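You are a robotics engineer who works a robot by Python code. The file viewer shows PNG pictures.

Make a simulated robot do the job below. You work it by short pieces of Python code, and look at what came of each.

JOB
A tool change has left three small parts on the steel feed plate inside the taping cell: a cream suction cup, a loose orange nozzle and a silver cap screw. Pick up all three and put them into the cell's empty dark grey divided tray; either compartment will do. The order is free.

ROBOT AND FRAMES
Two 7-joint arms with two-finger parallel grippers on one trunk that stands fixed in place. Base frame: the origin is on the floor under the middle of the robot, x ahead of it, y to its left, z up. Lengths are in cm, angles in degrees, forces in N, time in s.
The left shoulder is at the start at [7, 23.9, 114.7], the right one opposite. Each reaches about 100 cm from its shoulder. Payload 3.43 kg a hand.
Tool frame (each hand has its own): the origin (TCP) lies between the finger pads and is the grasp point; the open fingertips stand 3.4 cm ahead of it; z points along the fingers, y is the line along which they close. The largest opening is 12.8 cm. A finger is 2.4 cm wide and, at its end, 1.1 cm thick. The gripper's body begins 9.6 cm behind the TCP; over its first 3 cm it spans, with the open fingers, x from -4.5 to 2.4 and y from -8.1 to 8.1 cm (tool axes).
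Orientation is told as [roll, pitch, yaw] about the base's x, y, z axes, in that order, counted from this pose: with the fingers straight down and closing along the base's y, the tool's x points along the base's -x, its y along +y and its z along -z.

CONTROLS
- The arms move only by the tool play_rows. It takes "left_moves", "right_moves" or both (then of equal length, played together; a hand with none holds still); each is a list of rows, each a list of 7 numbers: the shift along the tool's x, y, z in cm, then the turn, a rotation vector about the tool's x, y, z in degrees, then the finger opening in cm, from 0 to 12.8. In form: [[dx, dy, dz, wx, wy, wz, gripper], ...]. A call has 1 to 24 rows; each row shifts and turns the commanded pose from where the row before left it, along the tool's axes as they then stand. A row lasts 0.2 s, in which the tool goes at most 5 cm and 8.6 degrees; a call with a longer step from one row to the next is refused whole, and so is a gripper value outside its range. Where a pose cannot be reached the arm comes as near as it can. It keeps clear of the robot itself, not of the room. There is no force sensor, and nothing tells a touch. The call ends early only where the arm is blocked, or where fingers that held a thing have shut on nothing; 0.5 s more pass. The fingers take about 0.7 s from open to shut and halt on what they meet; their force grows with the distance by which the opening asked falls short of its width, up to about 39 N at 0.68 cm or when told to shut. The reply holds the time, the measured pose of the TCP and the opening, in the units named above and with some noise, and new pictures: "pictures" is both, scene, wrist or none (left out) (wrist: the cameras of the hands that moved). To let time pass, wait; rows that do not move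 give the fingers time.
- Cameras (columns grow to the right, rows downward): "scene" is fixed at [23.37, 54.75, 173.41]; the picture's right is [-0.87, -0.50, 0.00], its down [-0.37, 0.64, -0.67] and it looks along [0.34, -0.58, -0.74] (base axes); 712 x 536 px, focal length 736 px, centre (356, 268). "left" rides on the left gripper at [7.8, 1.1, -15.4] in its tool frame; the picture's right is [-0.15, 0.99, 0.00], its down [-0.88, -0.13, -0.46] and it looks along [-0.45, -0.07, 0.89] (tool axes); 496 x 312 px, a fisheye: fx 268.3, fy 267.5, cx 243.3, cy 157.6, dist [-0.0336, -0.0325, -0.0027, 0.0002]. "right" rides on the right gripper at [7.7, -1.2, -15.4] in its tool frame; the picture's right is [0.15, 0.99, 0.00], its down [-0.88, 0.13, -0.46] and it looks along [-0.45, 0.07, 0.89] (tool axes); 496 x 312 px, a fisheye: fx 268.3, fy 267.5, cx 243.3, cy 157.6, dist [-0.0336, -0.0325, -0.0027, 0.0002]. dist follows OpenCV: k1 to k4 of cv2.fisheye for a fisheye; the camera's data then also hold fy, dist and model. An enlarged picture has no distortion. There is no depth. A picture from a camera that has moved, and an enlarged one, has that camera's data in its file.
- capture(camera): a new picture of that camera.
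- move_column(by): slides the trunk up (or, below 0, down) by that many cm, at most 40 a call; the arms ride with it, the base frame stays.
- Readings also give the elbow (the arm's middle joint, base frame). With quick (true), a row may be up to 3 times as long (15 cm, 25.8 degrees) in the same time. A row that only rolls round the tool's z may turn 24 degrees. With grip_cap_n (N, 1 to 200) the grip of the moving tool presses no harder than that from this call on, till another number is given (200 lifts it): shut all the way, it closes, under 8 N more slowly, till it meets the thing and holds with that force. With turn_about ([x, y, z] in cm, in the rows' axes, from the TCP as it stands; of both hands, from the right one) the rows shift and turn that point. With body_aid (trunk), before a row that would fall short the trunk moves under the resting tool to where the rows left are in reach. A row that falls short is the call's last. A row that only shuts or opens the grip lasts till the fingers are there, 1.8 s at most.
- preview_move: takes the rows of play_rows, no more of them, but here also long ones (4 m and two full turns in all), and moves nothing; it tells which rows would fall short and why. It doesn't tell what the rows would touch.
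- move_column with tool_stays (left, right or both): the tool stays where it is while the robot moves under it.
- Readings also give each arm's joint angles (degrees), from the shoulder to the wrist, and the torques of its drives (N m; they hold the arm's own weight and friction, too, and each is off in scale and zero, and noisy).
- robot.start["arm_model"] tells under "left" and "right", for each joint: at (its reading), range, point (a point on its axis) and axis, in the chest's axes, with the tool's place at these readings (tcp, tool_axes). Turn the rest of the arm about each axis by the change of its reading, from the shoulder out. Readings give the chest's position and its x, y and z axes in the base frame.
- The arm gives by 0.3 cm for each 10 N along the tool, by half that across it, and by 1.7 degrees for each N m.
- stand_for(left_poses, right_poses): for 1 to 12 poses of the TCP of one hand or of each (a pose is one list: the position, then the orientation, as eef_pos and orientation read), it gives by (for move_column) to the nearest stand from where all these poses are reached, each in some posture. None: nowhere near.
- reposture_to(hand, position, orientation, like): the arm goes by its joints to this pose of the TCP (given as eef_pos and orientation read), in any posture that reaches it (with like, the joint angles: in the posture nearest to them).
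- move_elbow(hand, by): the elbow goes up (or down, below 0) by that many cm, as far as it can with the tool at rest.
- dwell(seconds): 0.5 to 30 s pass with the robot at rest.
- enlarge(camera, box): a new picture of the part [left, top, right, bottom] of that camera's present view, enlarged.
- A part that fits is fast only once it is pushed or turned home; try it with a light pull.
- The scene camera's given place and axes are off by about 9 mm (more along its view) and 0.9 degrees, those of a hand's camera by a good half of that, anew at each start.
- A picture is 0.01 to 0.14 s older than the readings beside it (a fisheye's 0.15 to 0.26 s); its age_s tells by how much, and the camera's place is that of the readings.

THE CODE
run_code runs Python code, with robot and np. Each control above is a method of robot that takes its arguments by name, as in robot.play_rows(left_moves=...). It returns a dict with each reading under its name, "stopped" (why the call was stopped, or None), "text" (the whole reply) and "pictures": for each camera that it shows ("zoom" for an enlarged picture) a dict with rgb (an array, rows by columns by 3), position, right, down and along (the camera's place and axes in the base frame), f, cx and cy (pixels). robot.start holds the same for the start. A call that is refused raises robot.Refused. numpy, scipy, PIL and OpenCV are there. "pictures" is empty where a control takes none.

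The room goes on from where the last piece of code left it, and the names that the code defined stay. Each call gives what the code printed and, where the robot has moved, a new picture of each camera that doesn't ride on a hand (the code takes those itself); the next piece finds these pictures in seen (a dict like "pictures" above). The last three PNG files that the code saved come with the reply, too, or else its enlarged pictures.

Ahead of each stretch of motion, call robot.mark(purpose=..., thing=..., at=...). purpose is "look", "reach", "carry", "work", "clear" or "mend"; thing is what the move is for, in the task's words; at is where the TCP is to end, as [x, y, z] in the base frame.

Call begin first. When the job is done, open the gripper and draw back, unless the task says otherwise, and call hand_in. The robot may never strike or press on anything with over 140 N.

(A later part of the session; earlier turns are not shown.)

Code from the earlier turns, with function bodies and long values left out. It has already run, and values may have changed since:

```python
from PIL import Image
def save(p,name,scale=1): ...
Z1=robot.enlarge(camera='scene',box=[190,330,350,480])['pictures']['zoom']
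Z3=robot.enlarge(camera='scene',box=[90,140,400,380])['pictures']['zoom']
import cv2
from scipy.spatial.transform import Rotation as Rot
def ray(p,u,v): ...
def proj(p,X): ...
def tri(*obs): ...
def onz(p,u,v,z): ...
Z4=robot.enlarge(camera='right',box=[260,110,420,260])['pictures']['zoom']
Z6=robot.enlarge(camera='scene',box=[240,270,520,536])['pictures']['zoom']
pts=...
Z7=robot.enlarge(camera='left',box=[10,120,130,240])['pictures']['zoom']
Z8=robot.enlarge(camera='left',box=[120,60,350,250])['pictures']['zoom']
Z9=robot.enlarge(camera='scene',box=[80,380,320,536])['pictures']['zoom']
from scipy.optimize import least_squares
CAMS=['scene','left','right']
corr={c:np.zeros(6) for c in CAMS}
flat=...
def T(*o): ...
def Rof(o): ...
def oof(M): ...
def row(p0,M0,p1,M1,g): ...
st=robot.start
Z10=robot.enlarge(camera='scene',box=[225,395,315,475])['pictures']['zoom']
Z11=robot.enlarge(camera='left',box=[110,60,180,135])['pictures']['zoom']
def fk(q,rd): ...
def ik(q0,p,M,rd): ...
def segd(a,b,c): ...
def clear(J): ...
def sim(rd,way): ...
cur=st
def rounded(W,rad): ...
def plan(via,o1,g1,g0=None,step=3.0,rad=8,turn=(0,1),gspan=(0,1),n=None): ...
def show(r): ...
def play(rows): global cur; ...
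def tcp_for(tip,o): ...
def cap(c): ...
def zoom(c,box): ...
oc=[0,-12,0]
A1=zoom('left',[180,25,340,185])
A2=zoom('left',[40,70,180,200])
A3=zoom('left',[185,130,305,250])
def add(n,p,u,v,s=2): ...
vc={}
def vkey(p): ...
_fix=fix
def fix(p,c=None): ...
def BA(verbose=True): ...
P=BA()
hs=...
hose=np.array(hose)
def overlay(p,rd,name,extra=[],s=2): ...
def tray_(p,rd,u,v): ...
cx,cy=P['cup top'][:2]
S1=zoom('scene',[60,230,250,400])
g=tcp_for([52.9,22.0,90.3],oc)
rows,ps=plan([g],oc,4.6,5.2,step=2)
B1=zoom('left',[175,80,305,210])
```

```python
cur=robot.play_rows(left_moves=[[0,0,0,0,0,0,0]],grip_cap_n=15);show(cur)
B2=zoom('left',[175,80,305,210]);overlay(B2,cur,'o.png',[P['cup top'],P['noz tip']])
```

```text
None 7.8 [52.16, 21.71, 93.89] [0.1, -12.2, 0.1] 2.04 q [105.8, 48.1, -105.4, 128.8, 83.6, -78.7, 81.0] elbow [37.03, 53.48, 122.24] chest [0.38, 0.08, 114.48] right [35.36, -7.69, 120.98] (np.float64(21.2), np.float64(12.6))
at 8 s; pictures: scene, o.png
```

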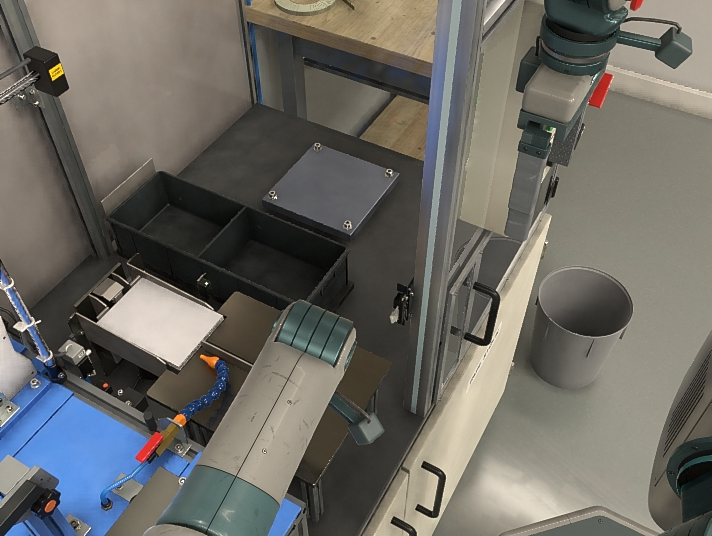

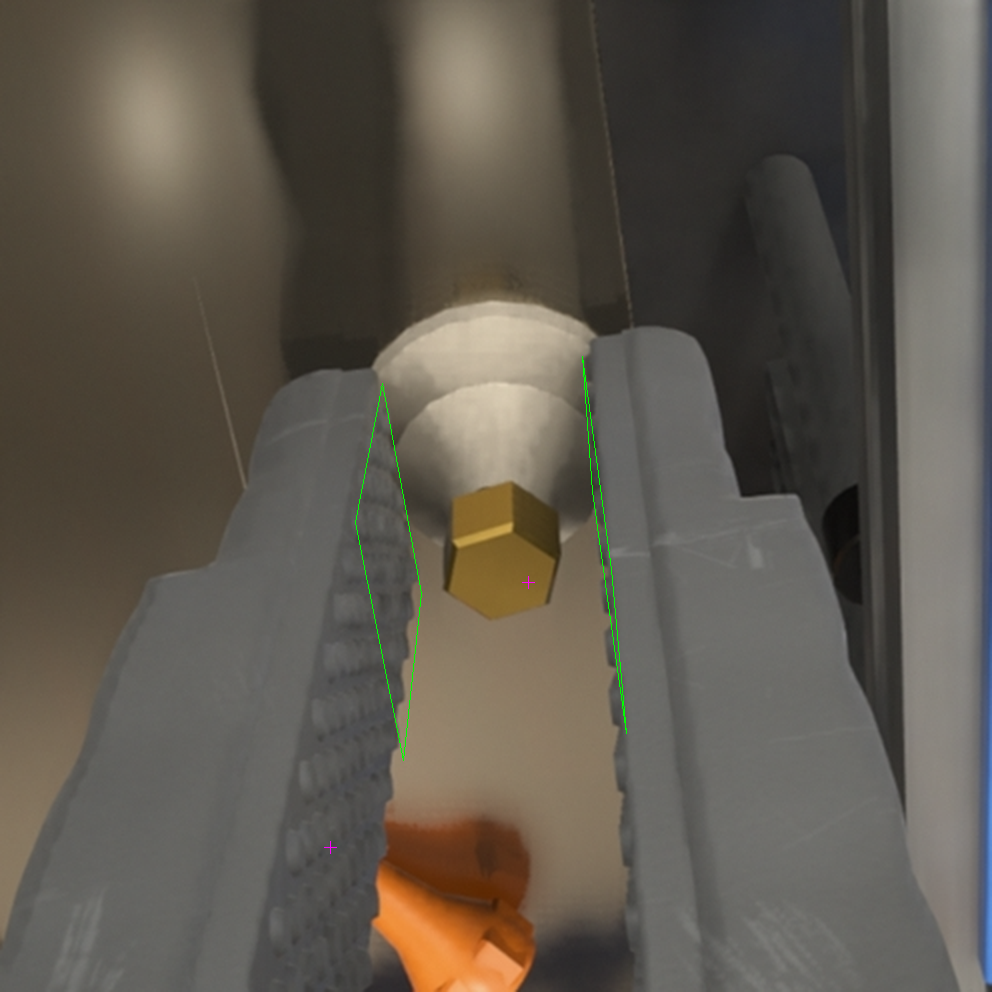

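```python
def blend(p,o,a=0.5):
    cur['left_eef_pos']=list(a*np.array(p)+(1-a)*np.array(cur['left_eef_pos']))
    cur['left_orientation']=list(a*np.array(o)+(1-a)*np.array(cur['left_orientation']))
blend([52.22,21.97,93.78],[-0.2,-11.7,0.1])
gcup=np.array(cur['left_eef_pos'])
ot=[0,-12,0]
rows,ps=plan([[52.4,21.8,101.5],[76,-10,100],[76.3,-10,89]],ot,0,step=3.5,rad=7)
print(ps);print(robot.preview_move(left_moves=rows)['text'])
robot.mark(purpose='carry',thing='cream suction cup',at=[76.5,-10,80.5])
play(rows);blend(ps[-1],ot)
L2=cap('left');save(L2,'l.png',2)
```

```text
[[ 52.22  21.83  94.95]
 [ 52.33  21.76  97.17]
 [ 53.34  20.49 100.  ]
 [ 55.2   18.02 101.14]
 [ 57.19  15.34 101.2 ]
 [ 59.18  12.66 101.07]
 [ 61.17   9.98 100.94]
 [ 63.16   7.3  100.82]
 [ 65.15   4.61 100.69]
 [ 67.14   1.93 100.56]
 [ 69.13  -0.75 100.44]
 [ 71.12  -3.43 100.31]
 [ 73.11  -6.09  99.98]
 [ 74.89  -8.44  98.49]
 [ 75.93  -9.75  95.65]
 [ 76.21 -10.    92.34]
 [ 76.27 -10.    90.11]
 [ 76.3  -10.    89.  ]]
every row is in reach
stopped in row 9 (left hand): the held thing left the tool; the commanded pose is now the measured one 10.2 [63.81, 6.19, 100.99] [0.0, -12.0, -0.1] 0.0 q [107.9, 22.8, -100.4, 98.7, 94.0, -81.0, 75.0] elbow [46.16, 37.68, 126.49] chest [0.28, 0.04, 114.74] right [35.28, -7.68, 120.97] (np.float64(13.1), np.float64(19.6))
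at 10 s; pictures: scene, l.png
```

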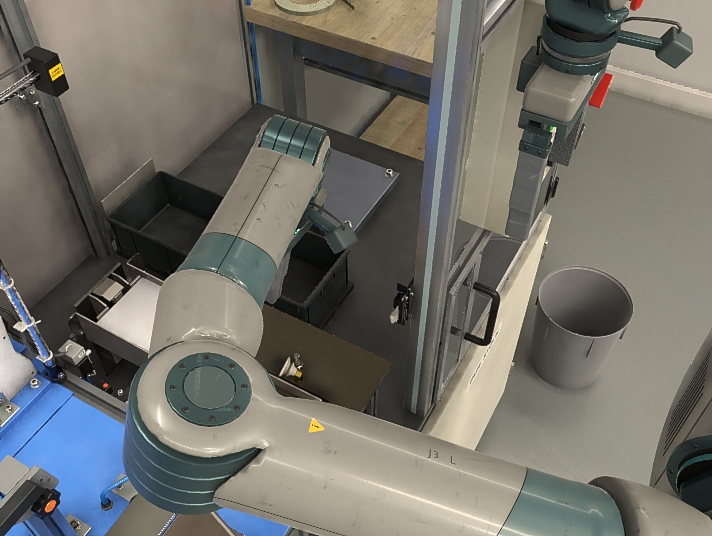

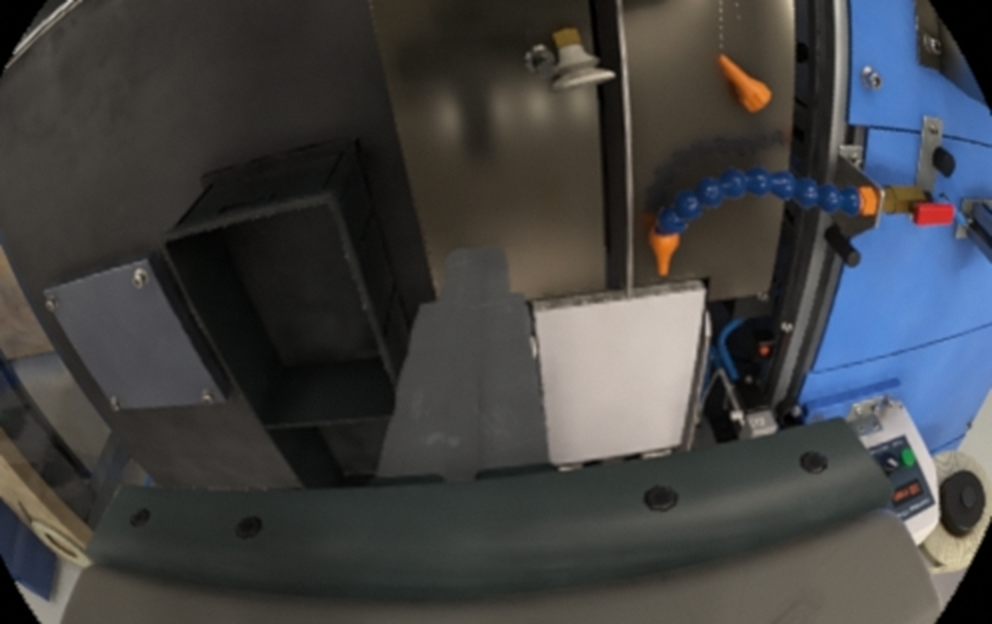

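```python
cur['left_eef_pos']=[63.81,6.19,100.99];cur['left_orientation']=[0,-12,-0.1]
C1=zoom('left',[250,0,330,70]);C2=zoom('scene',[255,325,345,405]);C3=zoom('right',[280,165,345,230])
save(C1,'z1.png',2);save(C2,'z2.png',2);save(C3,'z3.png',2)
```

```text
at 10 s; pictures: z1.png, z2.png, z3.png
```

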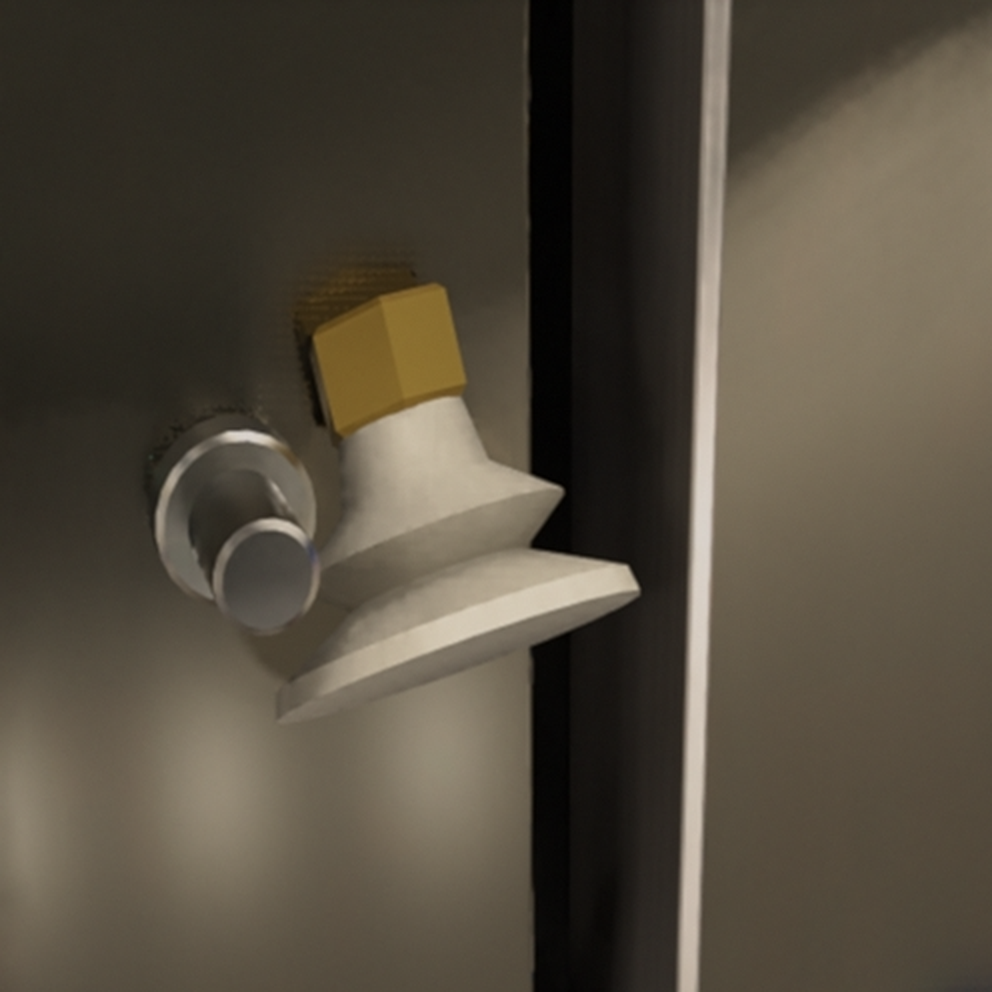

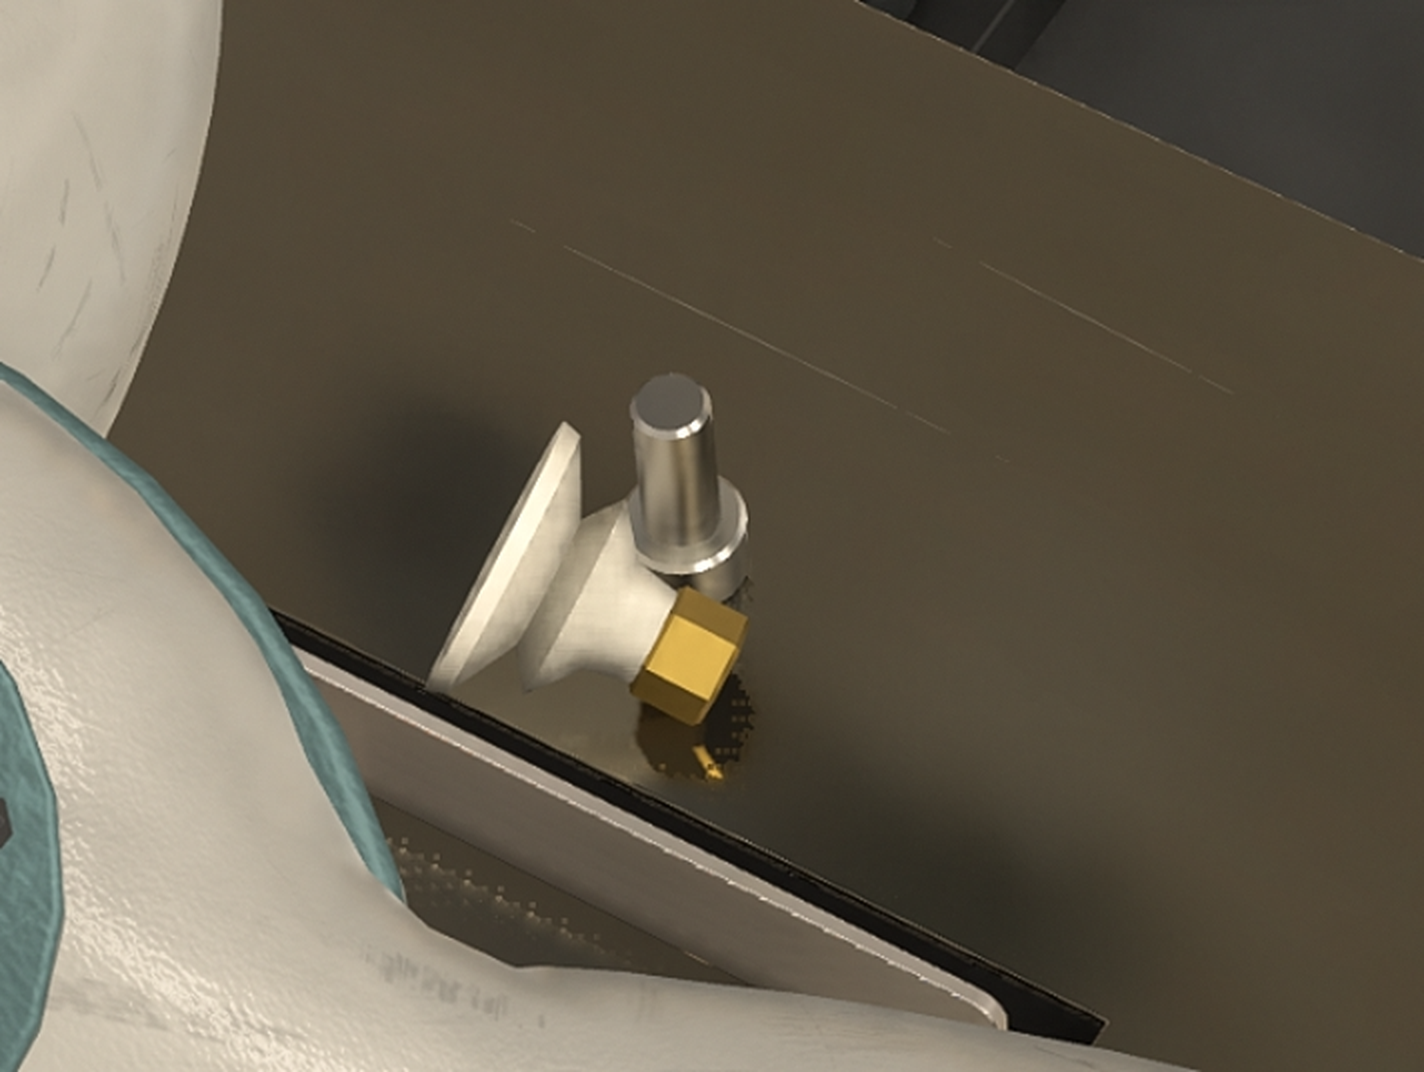

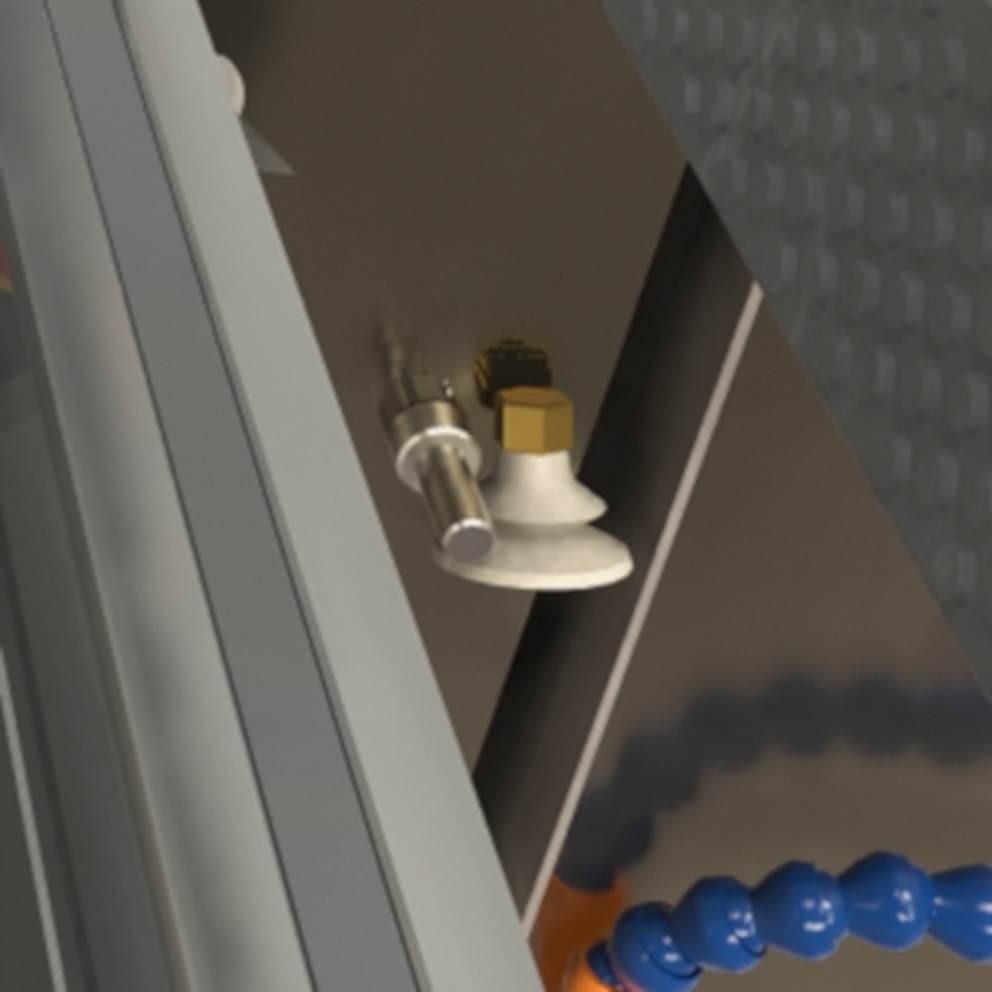

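```python
C4=zoom('left',[330,5,440,150]);C5=zoom('left',[60,60,220,240])
save(C4,'z1.png',2)
im=(np.clip((C5['rgb']/255.)**0.55,0,1)*255).astype(np.uint8);Image.fromarray(im).resize((992,992),Image.LANCZOS).save('z2.png')
def T2(*o): return T(*[(p,u/2,v/2) for p,u,v in o])
print('screw top',T2((C1,267,576),(C2,671,403),(C3,467,540)))
for p,uv in ((C1,(267,576)),(C2,(671,403)),(C3,(467,540))): print(onz(fix(p),uv[0]/2,uv[1]/2,92.63))
print('skirt c',T2((C1,456,641),(C2,505,561),(C3,533,558)))
print('bellows c',T2((C1,434,537),(C2,577,597),(C3,535,505)))
print('hex top edge corner',T2((C1,383,299),(C2,741,649),(C3,543,406)))
print('hex top edge corner2',T2((C1,403,398),(C2,676,616),(C3,544,452)))
# rail top: planes through two cameras
def plane(p,a,b):
    o,d1=ray(fix(p),a[0]/2,a[1]/2);_,d2=ray(fix(p),b[0]/2,b[1]/2);n=np.cross(d1,d2);n/=np.linalg.norm(n);return n,n@o
pl=[plane(C1,(718,0),(688,990)),plane(C2,(305,660),(980,995)),plane(C3,(758,290),(525,925))]
for x in (57,60):
    A=np.array([n[1:] for n,d in pl]);b=np.array([d-n[0]*x for n,d in pl]);s=np.linalg.lstsq(A,b,rcond=None)[0];print('rail',x,s,A@s-b)
print('slot edge',onz(fix(C1),530/2,500/2,89.78))
print(C1['position'],np.array(cur['left_eef_pos'])+Rof(cur['left_orientation'])@[7.8,1.1,-15.4])
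```

```text
screw top (array([58.13,  9.91, 92.68]), [0.03, 0.06, 0.04])
[58.16  9.89 92.63]
[58.08  9.91 92.63]
[58.21  9.95 92.63]
skirt c (array([59.16, 11.56, 91.36]), [0.04, 0.1, 0.11])
bellows c (array([58.41, 11.44, 91.08]), [0.04, 0.09, 0.08])
hex top edge corner (array([56.7 , 11.11, 90.96]), [0.05, 0.09, 0.06])
hex top edge corner2 (array([57.35, 11.23, 91.22]), [0.06, 0.08, 0.07])
rail 57 [13.53 91.3 ] [-0.06 -0.02  0.05]
rail 60 [13.53 91.29] [-0.04 -0.01  0.03]
slot edge [58.55 12.43 89.78]
[ 53.04   7.48 114.33] [ 52.98   7.31 114.43]
at 10 s; pictures: z1.png, z2.png
```

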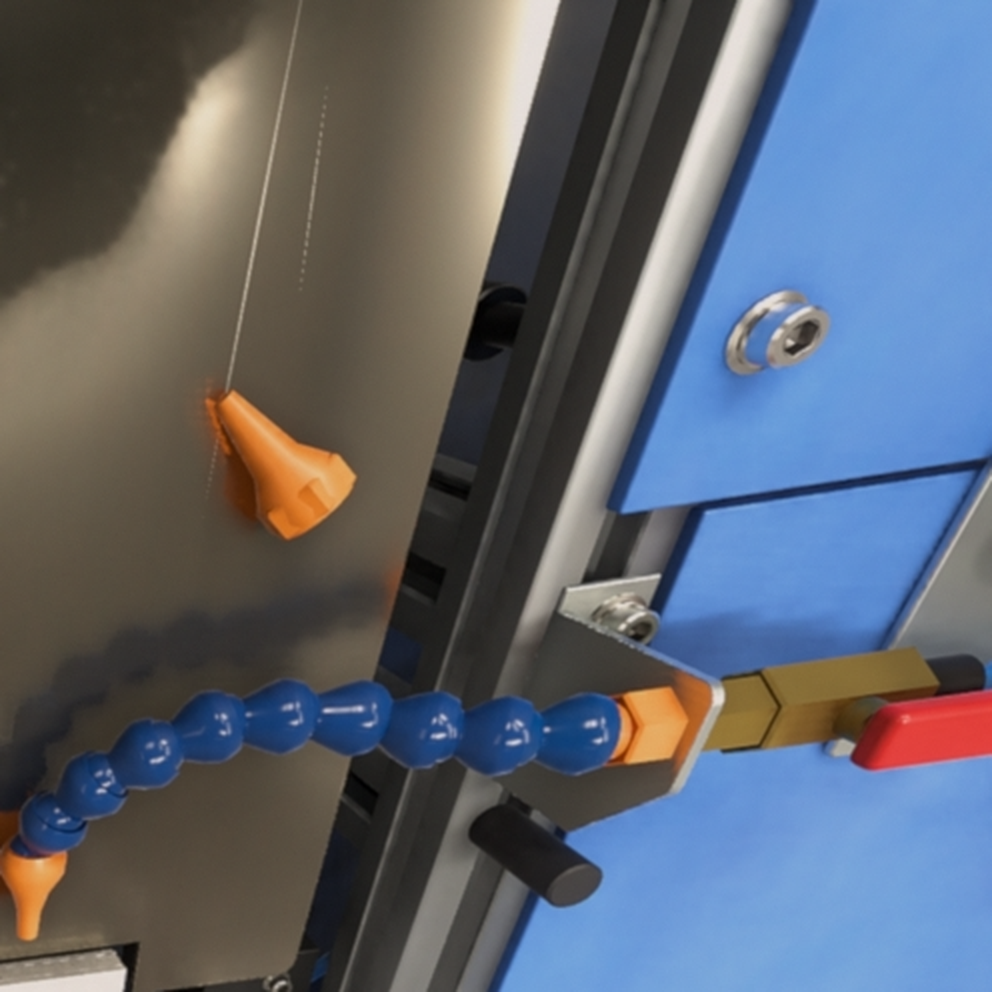

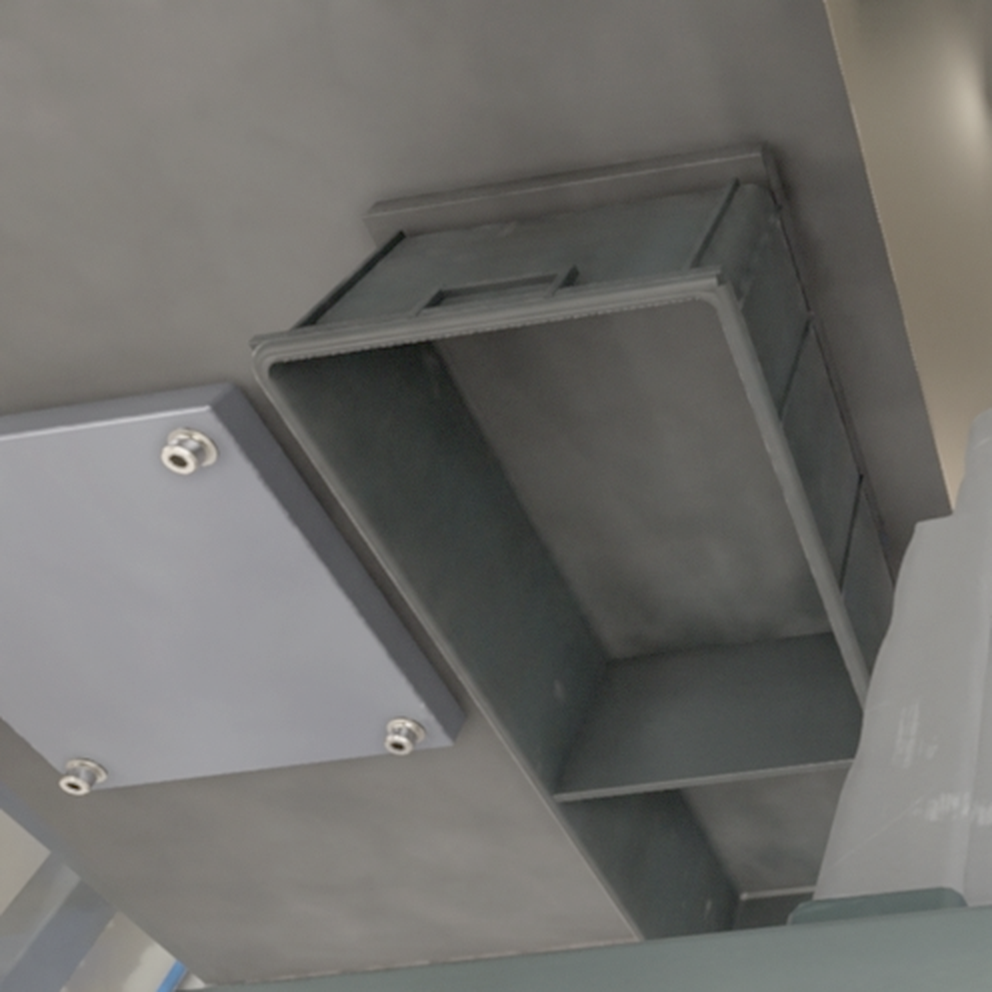

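```python
add('noz tip',C4,226,396);add('bolt2',C4,799,337);add('blue2',C4,620,514);add('hose tip',C4,27,938)
add('gb1',C5,177,458);add('gb4',C5,399,742);add('gb3',C5,75,784);add('trayNL',C5,720,276);add('trayNR',C5,250,343)
add('screw2',C1,267,576);add('screw2',C2,671,403);add('screw2',C3,467,540)
add('hexa',C1,383,299);add('hexa',C2,741,649);add('hexa',C3,543,406)
add('hexb',C1,403,398);add('hexb',C2,676,616);add('hexb',C3,544,452)
import inspect
P=BA()
print('floor',T((Z3,371,221),(C5,607/2,660/2),(S1,1315/2,58/2)),T((Z3,186,144),(C5,741/2,894/2)))
zp=P['slotA'][2]
sc=T2((C1,456,641),(C2,505,561),(C3,533,558))[0];print(sc)
prof=[(0,0),(0,.75),(0,1.5),(.2,1.46),(.6,.75),(1.0,1.1),(1.4,.6),(1.95,.48),(1.95,.55),(2.65,.55),(2.65,0)]
def cupcloud(b,hd,tl):
    a=-np.array([np.cos(np.radians(hd))*np.cos(np.radians(tl)),np.sin(np.radians(hd))*np.cos(np.radians(tl)),np.sin(np.radians(tl))])
    u=np.cross(a,[0,0,1]);u/=np.linalg.norm(u);v=np.cross(a,u);o=[]
    for (h0,r0),(h1,r1) in zip(prof,prof[1:]):
        for s in (0,.5):
            for t in np.linspace(0,2*np.pi,40,endpoint=False): o.append(b+a*(h0+(h1-h0)*s)+(r0+(r1-r0)*s)*(u*np.cos(t)+v*np.sin(t)))
    return np.array(o)
CC=cupcloud(sc+[.05,0,-.05],11,21);print(CC.min(0),CC.max(0))
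def dots(p,X,s=1):
    im=np.ascontiguousarray(p['rgb'].astype(np.uint8));q=fix(p)
    for x in X: cv2.circle(im,tuple(int(round(a)) for a in proj(q,x)),0,(0,255,0))
    return im[:496,:]
Image.fromarray(np.hstack([dots(p,CC) for p in (C1,C2,C3)])).save('o.png')
```

```text
{'scene': array([-0.  ,  0.08, -0.59, -0.52,  0.15,  0.46]), 'left': array([ 0.14, -0.02,  0.36,  0.57, -0.  , -0.39]), 'right': array([-0.17, -0.03, -0.25, -0.07, -0.04,  0.29])} [array([ 0.01,  0.01,  0.01, -0.01,  0.05, -0.07]), array([-0.01, -0.01,  0.  ,  0.02, -0.06, -0.03]), array([ 0.01, -0.01, -0.  ,  0.04,  0.  ,  0.06])]
screw top [58.22  9.99 92.63] [0.24 0.22 0.27] [0.6, 0.2, 0.5, 0.6]
plateNL [47.26 23.4  89.77] [0.24 0.22 0.27] [0.5, 1.0, 1.4, 0.3]
plateNR [47.3   2.94 89.79] [0.24 0.22 0.27] [0.6, 0.2, 1.0, 0.4]
bolt [50.1  28.48 91.66] [0.24 0.22 0.27] [0.4, 1.0, 1.2, 0.2]
blue corner [46.82 26.87 90.79] [0.24 0.22 0.27] [0.6, 0.3, 0.6, 0.3]
cup top [52.81 21.97 92.48] [0.24 0.22 0.27] [0.5, 0.8, 0.8, 0.8, 0.9]
noz tip [58.37 18.8  90.16] [0.24 0.22 0.26] [0.9, 0.1, 0.6, 0.4, 0.6, 0.4]
slotA [51.71 12.4  89.79] [0.24 0.22 0.28] [1.0, 1.0, 0.9]
slotB [51.71 13.74 89.78] [0.24 0.22 0.28] [0.6, 0.2, 0.7]
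bolt2 [58.58 28.22 91.71] [0.24 0.23 0.26] [1.4, 1.3, 0.4]
bolt3 [63.25 28.4  92.89] [0.43 0.35 0.83] [0.3, 0.6]
guardbolt [ 53.33  35.91 107.6 ] [0.24 0.23 0.36] [0.1, 0.2]
guardcorner [ 56.68  35.55 106.69] [0.27 0.24 0.46] [0.2, 0.3]
blue2 [61.58 26.94 90.82] [0.25 0.23 0.26] [0.5, 0.6, 0.3]
gb1 [ 72.52 -28.35  77.26] [0.31 0.38 0.39] [0.9, 0.7, 0.1, 1.2]
gb2 [ 72.53 -45.04  77.26] [0.33 0.45 0.39] [0.4, 0.5]
gb3 [ 89.3  -45.    77.26] [0.38 0.47 0.39] [0.2, 1.0, 0.4]
gb4 [ 89.2  -28.22  77.25] [0.37 0.39 0.39] [0.7, 0.9, 0.3]
trayNL [65.82 -3.17 83.67] [0.27 0.24 0.32] [1.1, 0.9, 0.3, 0.6]
trayNR [ 65.79 -17.63  83.66] [0.28 0.28 0.32] [0.8, 1.5, 1.0, 0.9]
plateFR [73.47  2.97 89.78] [0.28 0.25 0.28] [0.3, 0.9, 1.2]
noz back [60.49 20.83 91.08] [0.25 0.25 0.34] [0.5, 0.9]
hose tip [70.19 15.55 90.97] [0.25 0.23 0.27] [0.6, 0.6, 0.5, 0.2]
screw2 [58.11  9.92 92.68] [0.24 0.21 0.26] [0.5, 0.2, 1.0]
hexa [56.68 11.12 90.95] [0.24 0.22 0.27] [0.6, 1.5, 0.7]
hexb [57.34 11.23 91.2 ] [0.24 0.22 0.27] [0.8, 0.7, 1.5]
floor (array([ 86.61, -17.12,  76.03]), [0.1, 0.09, 0.13]) (array([105.85, -17.01,  75.88]), [0.01, 0.01])
[59.14 11.57 91.36]
[56.54 10.1  89.85] [59.79 13.04 92.71]
at 10 s; pictures: o.png
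```

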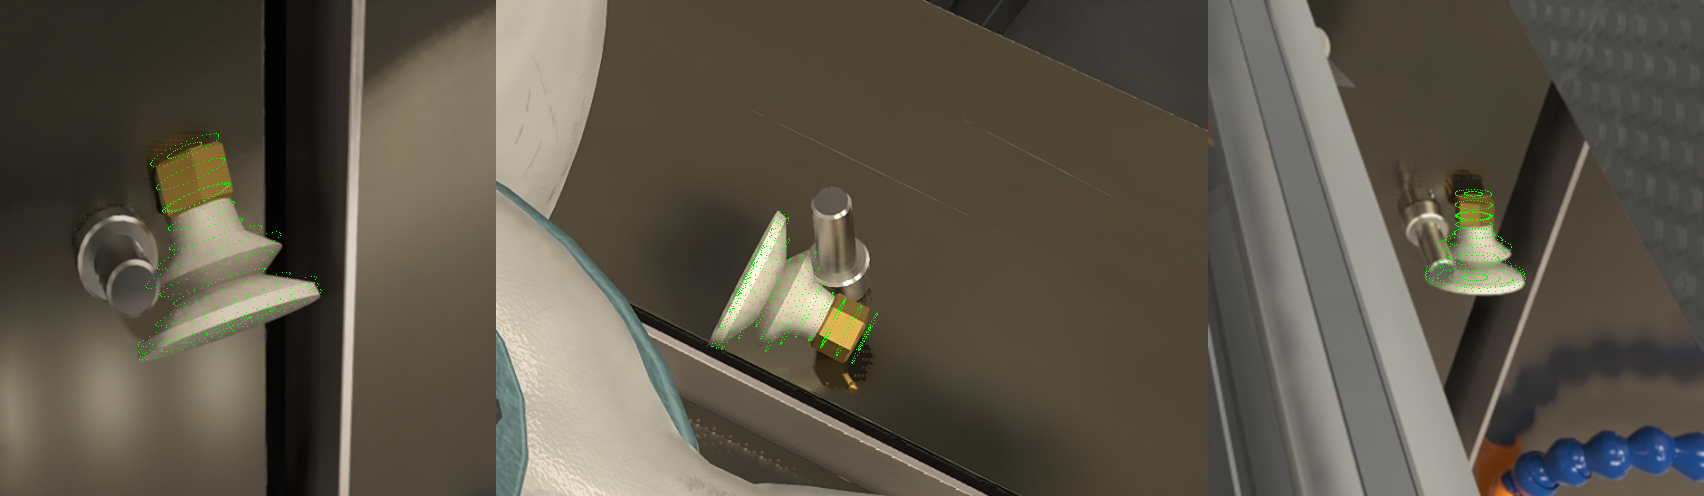

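```python
prof_exact=prof
prof=[(0,0),(0,.75),(0,1.5)]+[(h,1.47-(h-.2)*(1.47-.55)/2.4) for h in np.linspace(.2,2.6,8)]+[(2.6,0)]
CH=cupcloud(sc+[.08,0,-.05],12,21)
def fclear(X,tip,M,w0,w1):
    Y=(X-tip)@M
    dx=np.maximum(np.abs(Y[:,0])-1.2,0);dz=np.maximum(Y[:,2],0)
    ay=np.abs(Y[:,1]);dy=np.maximum(np.maximum(w1/2-ay,ay-(w0/2+1.25)),0)
    return np.sqrt(dx**2+dy**2+dz**2).min()
def campost(tcp,M):
    B=np.array([[x,y,z] for x in (6.5,11.7) for y in (-1.2,3.6) for z in (-14,-20)])@M.T+tcp
    return np.min(np.hypot(np.maximum(B[:,0]-46.5,0),np.maximum(B[:,1]-.5,0)))
s0=P['screw2'];line=np.array([[s0[0],s0[1],z] for z in np.arange(90.7,92.6,.05)])
for yaw in (20,30,40,50,60,70,80):
  for pit in (0,10,20,30,40):
    M=Rof([0,pit,yaw]);d=np.array([np.cos(np.radians(yaw)),np.sin(np.radians(yaw)),0]);best=None
    for off in np.arange(-1.8,.3,.1):
      for z in np.arange(90.8,92.4,.1):
        tip=np.r_[s0[:2],z]+d*off
        if fclear(CH,tip,M,1.6,.7)<.15: continue
        Y=(line-tip)@M;ins=np.minimum(1.2-np.abs(Y[:,0]),-Y[:,2]);sco=np.clip(ins,0,.7).sum()*.05
        if best is None or sco>best[0]: best=(sco,ins.max(),(ins>0).sum()*.05,off,z,campost(tip-3.4*M[:,2],M))
    print(yaw,pit,np.array(best))
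```

```text
20 0 [ 0.05  0.2   0.35 -1.   92.2   3.95]
20 10 [ 0.05  0.24  0.35 -1.   92.4   5.92]
20 20 [ 0.03  0.12  0.4  -1.2  92.4   8.7 ]
20 30 [ 0.03  0.15  0.3  -1.3  92.4  11.98]
20 40 [ 0.04  0.22  0.35 -1.4  92.4  15.4 ]
30 0 [ 0.1   0.3   0.45 -0.9  92.1   2.45]
30 10 [ 0.11  0.28  0.55 -1.   92.2   5.39]
30 20 [ 0.11  0.31  0.55 -1.   92.4   8.79]
30 30 [ 0.11  0.32  0.65 -1.1  92.4  12.28]
30 40 [ 0.17  0.45  0.75 -1.1  92.4  15.93]
40 0 [ 0.13  0.3   0.55 -0.9  92.    2.75]
40 10 [ 0.17  0.31  0.75 -1.   92.    5.63]
40 20 [ 0.18  0.38  0.75 -1.   92.2   9.02]
40 30 [ 0.22  0.46  0.85 -1.   92.3  12.6 ]
40 40 [ 0.3   0.61  0.95 -0.9  92.4  16.33]
50 0 [ 0.19  0.4   0.65 -0.8  91.9   2.31]
50 10 [ 0.23  0.35  0.95 -1.   91.8   5.23]
50 20 [ 0.26  0.45  0.95 -1.   92.    8.67]
50 30 [ 0.34  0.57  1.15 -1.1  91.9  12.17]
50 40 [ 0.43  0.73  1.15 -1.5  91.5  15.42]
60 0 [ 0.25  0.3   0.95 -0.9  91.6   2.21]
60 10 [ 0.31  0.38  1.15 -1.   91.6   4.79]
60 20 [ 0.42  0.55  1.25 -1.   91.7   8.11]
60 30 [ 0.54  0.73  1.5  -1.5  90.9  11.17]
60 40 [ 0.4   0.7   1.1  -1.7  91.3  14.59]
70 0 [ 0.28  0.3   1.05 -0.9  91.5   3.91]
70 10 [ 0.41  0.39  1.75 -1.1  91.    5.2 ]
70 20 [ 0.61  0.64  1.9  -1.2  90.9   7.74]
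70 30 [ 0.46  0.66  1.35 -1.4  91.2  10.79]
70 40 [ 0.33  0.64  1.   -1.7  91.4  13.96]
80 0 [ 0.33  0.2   1.75 -1.   90.8   5.85]
80 10 [ 0.41  0.39  1.75 -1.1  91.    6.42]
80 20 [ 0.38  0.5   1.5  -1.2  91.3   7.99]
80 30 [ 0.32  0.55  1.15 -1.7  90.9  10.25]
80 40 [ 0.23  0.53  0.85 -1.5  91.8  13.52]
at 10 s; pictures: none, as the robot has not moved
```

```python
head=np.array([[s0[0]+r*np.cos(t),s0[1]+r*np.sin(t),90.62] for r in (.45,.65) for t in np.linspace(0,6.28,30)])
OB=np.vstack([CH,head])
for yaw in (55,60,65,70):
  for pit in (20,25,30):
    M=Rof([0,pit,yaw]);d=np.array([np.cos(np.radians(yaw)),np.sin(np.radians(yaw)),0]);best=None
    for off in np.arange(-1.8,.3,.05):
      for z in np.arange(90.8,92.4,.05):
        tip=np.r_[s0[:2],z]+d*off
        if fclear(OB,tip,M,1.6,.7)<.15: continue
        Y=(line-tip)@M;ins=np.minimum(1.2-np.abs(Y[:,0]),-Y[:,2]);sco=np.clip(ins,0,.7).sum()*.05
        if best is None or sco>best[0]: best=(sco,ins.max(),(ins>0).sum()*.05,off,z,campost(tip-3.4*M[:,2],M))
    print(yaw,pit,np.array(best))
os_=[0,25,63]
sim(cur,[([58,9,98],os_),([58.2,10.1,94.4],os_),([58,9,100],os_),([70,-10,98],os_),([70,-10,80.7],os_),([70,-10,98],[0,10,40]),([59,11,97],[0,0,0])])
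```

```text
55 20 [ 0.34  0.53  1.   -0.95 91.9   8.4 ]
55 25 [ 0.39  0.57  1.25 -1.05 91.8  10.09]
55 30 [ 0.45  0.66  1.25 -1.   91.9  11.95]
60 20 [ 0.42  0.55  1.25 -1.   91.7   8.11]
60 25 [ 0.48  0.63  1.4  -1.05 91.65  9.82]
60 30 [ 0.55  0.73  1.4  -1.   91.75 11.66]
65 20 [ 0.51  0.59  1.5  -1.05 91.45  7.92]
65 25 [ 0.61  0.71  1.7  -1.1  91.35  9.56]
65 30 [ 0.52  0.71  1.45 -1.2  91.45 11.2 ]
70 20 [ 0.59  0.63  1.8  -1.1  91.2   7.83]
70 25 [ 0.51  0.65  1.45 -1.05 91.6   9.45]
70 30 [ 0.46  0.67  1.35 -1.25 91.45 10.93]
[58.  9. 98.] [ 0. 25. 63.] q [100.  35. -99.  97. 120. -73. 120.] e 0.0 elbow [ 43.  46. 121.] wrist [ 63.  18. 119.] (np.float64(21.4), np.float64(13.8))
[58.2 10.1 94.4] [ 0. 25. 63.] q [  98.   36. -100.   97.  118.  -71.  118.] e 0.0 elbow [ 43.  46. 119.] wrist [ 63.  19. 116.] (np.float64(22.4), np.float64(10.8))
[ 58.   9. 100.] [ 0. 25. 63.] q [102.  35. -98.  96. 121. -75. 120.] e 0.0 elbow [ 43.  46. 122.] wrist [ 63.  18. 121.] (np.float64(21.4), np.float64(15.3))
[ 70. -10.  98.] [ 0. 25. 63.] q [ 97.   1. -97.  50. 123. -81. 109.] e 0.01 elbow [ 50.  22. 119.] wrist [ 75.  -1. 119.] (np.float64(19.7), np.float64(17.7))
[ 70.  -10.   80.7] [ 0. 25. 63.] q [  83.   -0. -101.   45.  118.  -71.  102.] e 0.0 elbow [ 49.  20. 109.] wrist [ 75.  -1. 102.] (np.float64(18.7), np.float64(14.6))
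[ 70. -10.  98.] [ 0. 10. 40.] q [ 100.   -6. -101.   44.  116.  -89.   89.] e 0.0 elbow [ 49.  16. 121.] wrist [ 73.  -7. 121.] (np.float64(14.2), np.float64(22.8))
[59. 11. 97.] [0. 0. 0.] q [ 106.   28. -103.  101.  102.  -82.   71.] e 0.0 elbow [ 45.  41. 125.] wrist [ 59.  11. 121.] (np.float64(16.3), np.float64(17.1))
at 10 s; pictures: none, as the robot has not moved
```

```python
def poses(rows):
    p=np.array(cur['left_eef_pos']);M=Rof(cur['left_orientation']);o=[]
    for r in rows:
        p=p+M@r[:3];M=M@Rot.from_rotvec(np.radians(r[3:6])).as_matrix();o.append((p,M))
    return o
ds=np.array([np.cos(np.radians(63)),np.sin(np.radians(63)),0])
gs=tcp_for(np.r_[s0[:2],91.5]-1.08*ds,os_);pre=gs-1.2*ds+[0,0,2.4]
rows,ps=plan([pre+[0,-1,2.5],pre],os_,1.7,1.7,n=12,rad=4)
print([round(campost(*a),1) for a in poses(rows)],robot.preview_move(left_moves=rows)['text'])
assert min(campost(*a) for a in poses(rows))>3
robot.mark(purpose='reach',thing='silver cap screw',at=gs.tolist())
play(rows);blend(ps[-1],os_)
D1=zoom('left',[190,80,300,190]);overlay(D1,cur,'o.png',[P['screw2'],P['hexa'],P['hexb']])
D2=zoom('right',[280,165,345,230]);overlay(D2,cur,'o2.png',[P['screw2']])
```

```text
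[np.float64(4.6), np.float64(4.3), np.float64(4.2), np.float64(4.4), np.float64(4.6), np.float64(5.1), np.float64(5.8), np.float64(6.3), np.float64(6.7), np.float64(7.4), np.float64(8.1), np.float64(8.5)] every row is in reach
None 13.3 [57.6, 9.19, 96.86] [-0.2, 25.0, 62.9] 1.7 q [99.3, 35.8, -97.7, 98.8, 118.0, -72.5, 121.4] elbow [42.97, 46.33, 119.88] chest [0.39, 0.06, 114.63] right [35.33, -7.65, 120.96] (np.float64(21.0), np.float64(12.9))
at 13 s; pictures: scene, o.png, o2.png
```

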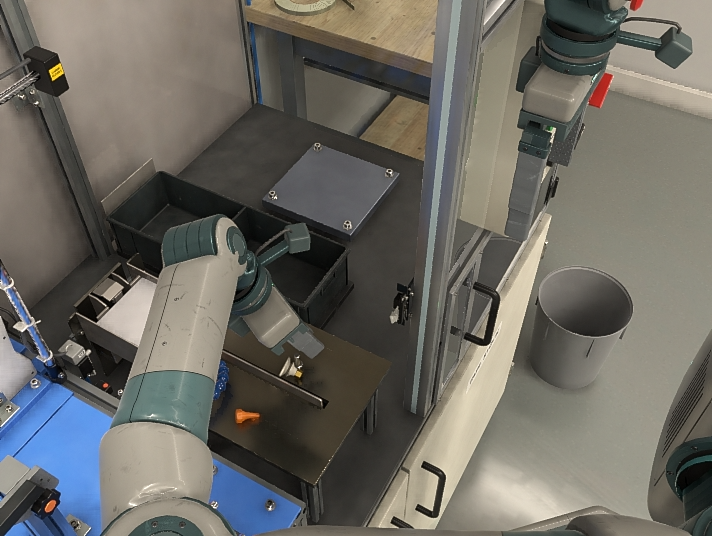

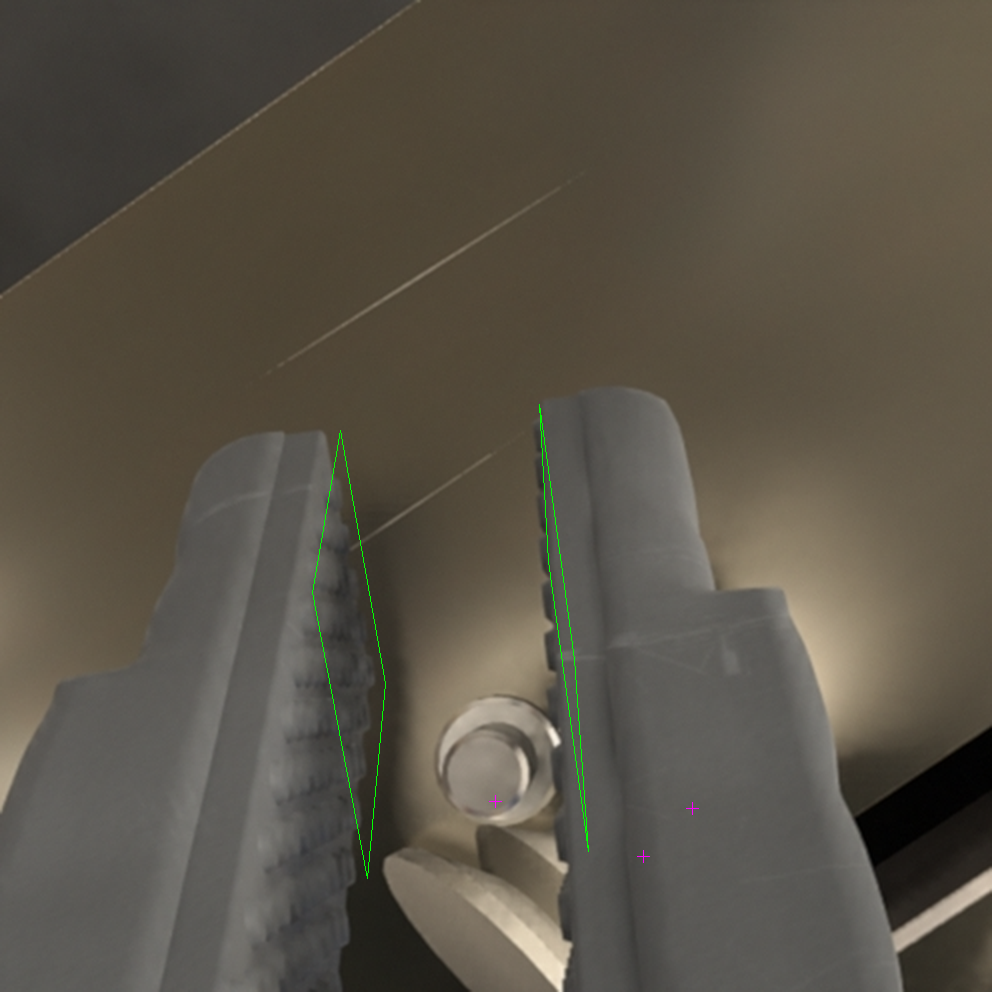

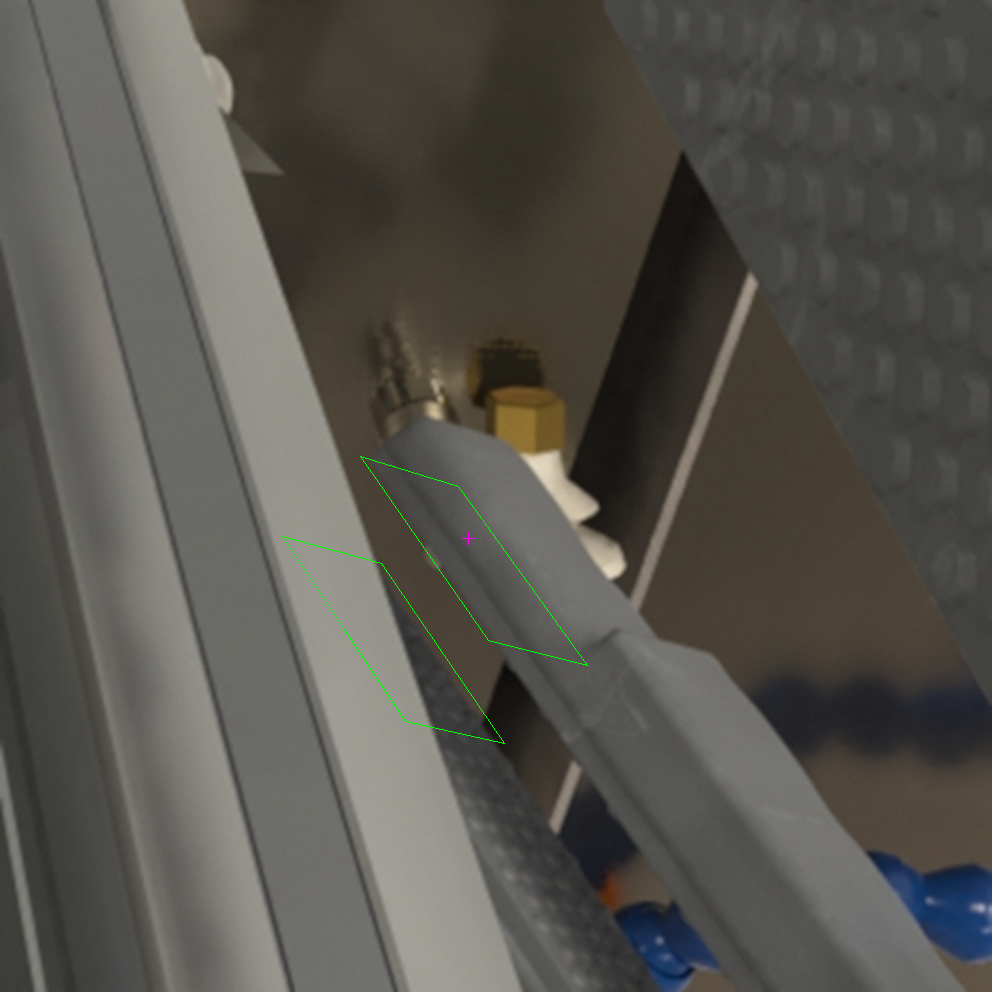

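```python
s1=onz(fix(D1),492/2,775/2,92.68);print(s1,s0)
gs=tcp_for(np.r_[s1[:2],91.5]-1.05*ds,os_)
rows,ps=plan([gs],os_,1.7,n=5)
play(rows);blend(ps[-1],os_)
D3=zoom('left',[190,80,300,190]);overlay(D3,cur,'o.png',[s1])
D4=zoom('scene',[255,325,345,405]);save(D4,'o2.png',2)
```

```text
[57.99  9.7  92.68] [58.11  9.92 92.68]
None 14.9 [58.18, 10.18, 94.52] [-0.2, 25.0, 62.9] 1.7 q [97.1, 36.4, -98.3, 98.1, 116.5, -71.7, 119.7] elbow [43.24, 46.94, 118.6] chest [0.39, 0.06, 114.63] right [35.32, -7.65, 120.96] (np.float64(22.0), np.float64(10.8))
at 15 s; pictures: scene, o.png, o2.png
```

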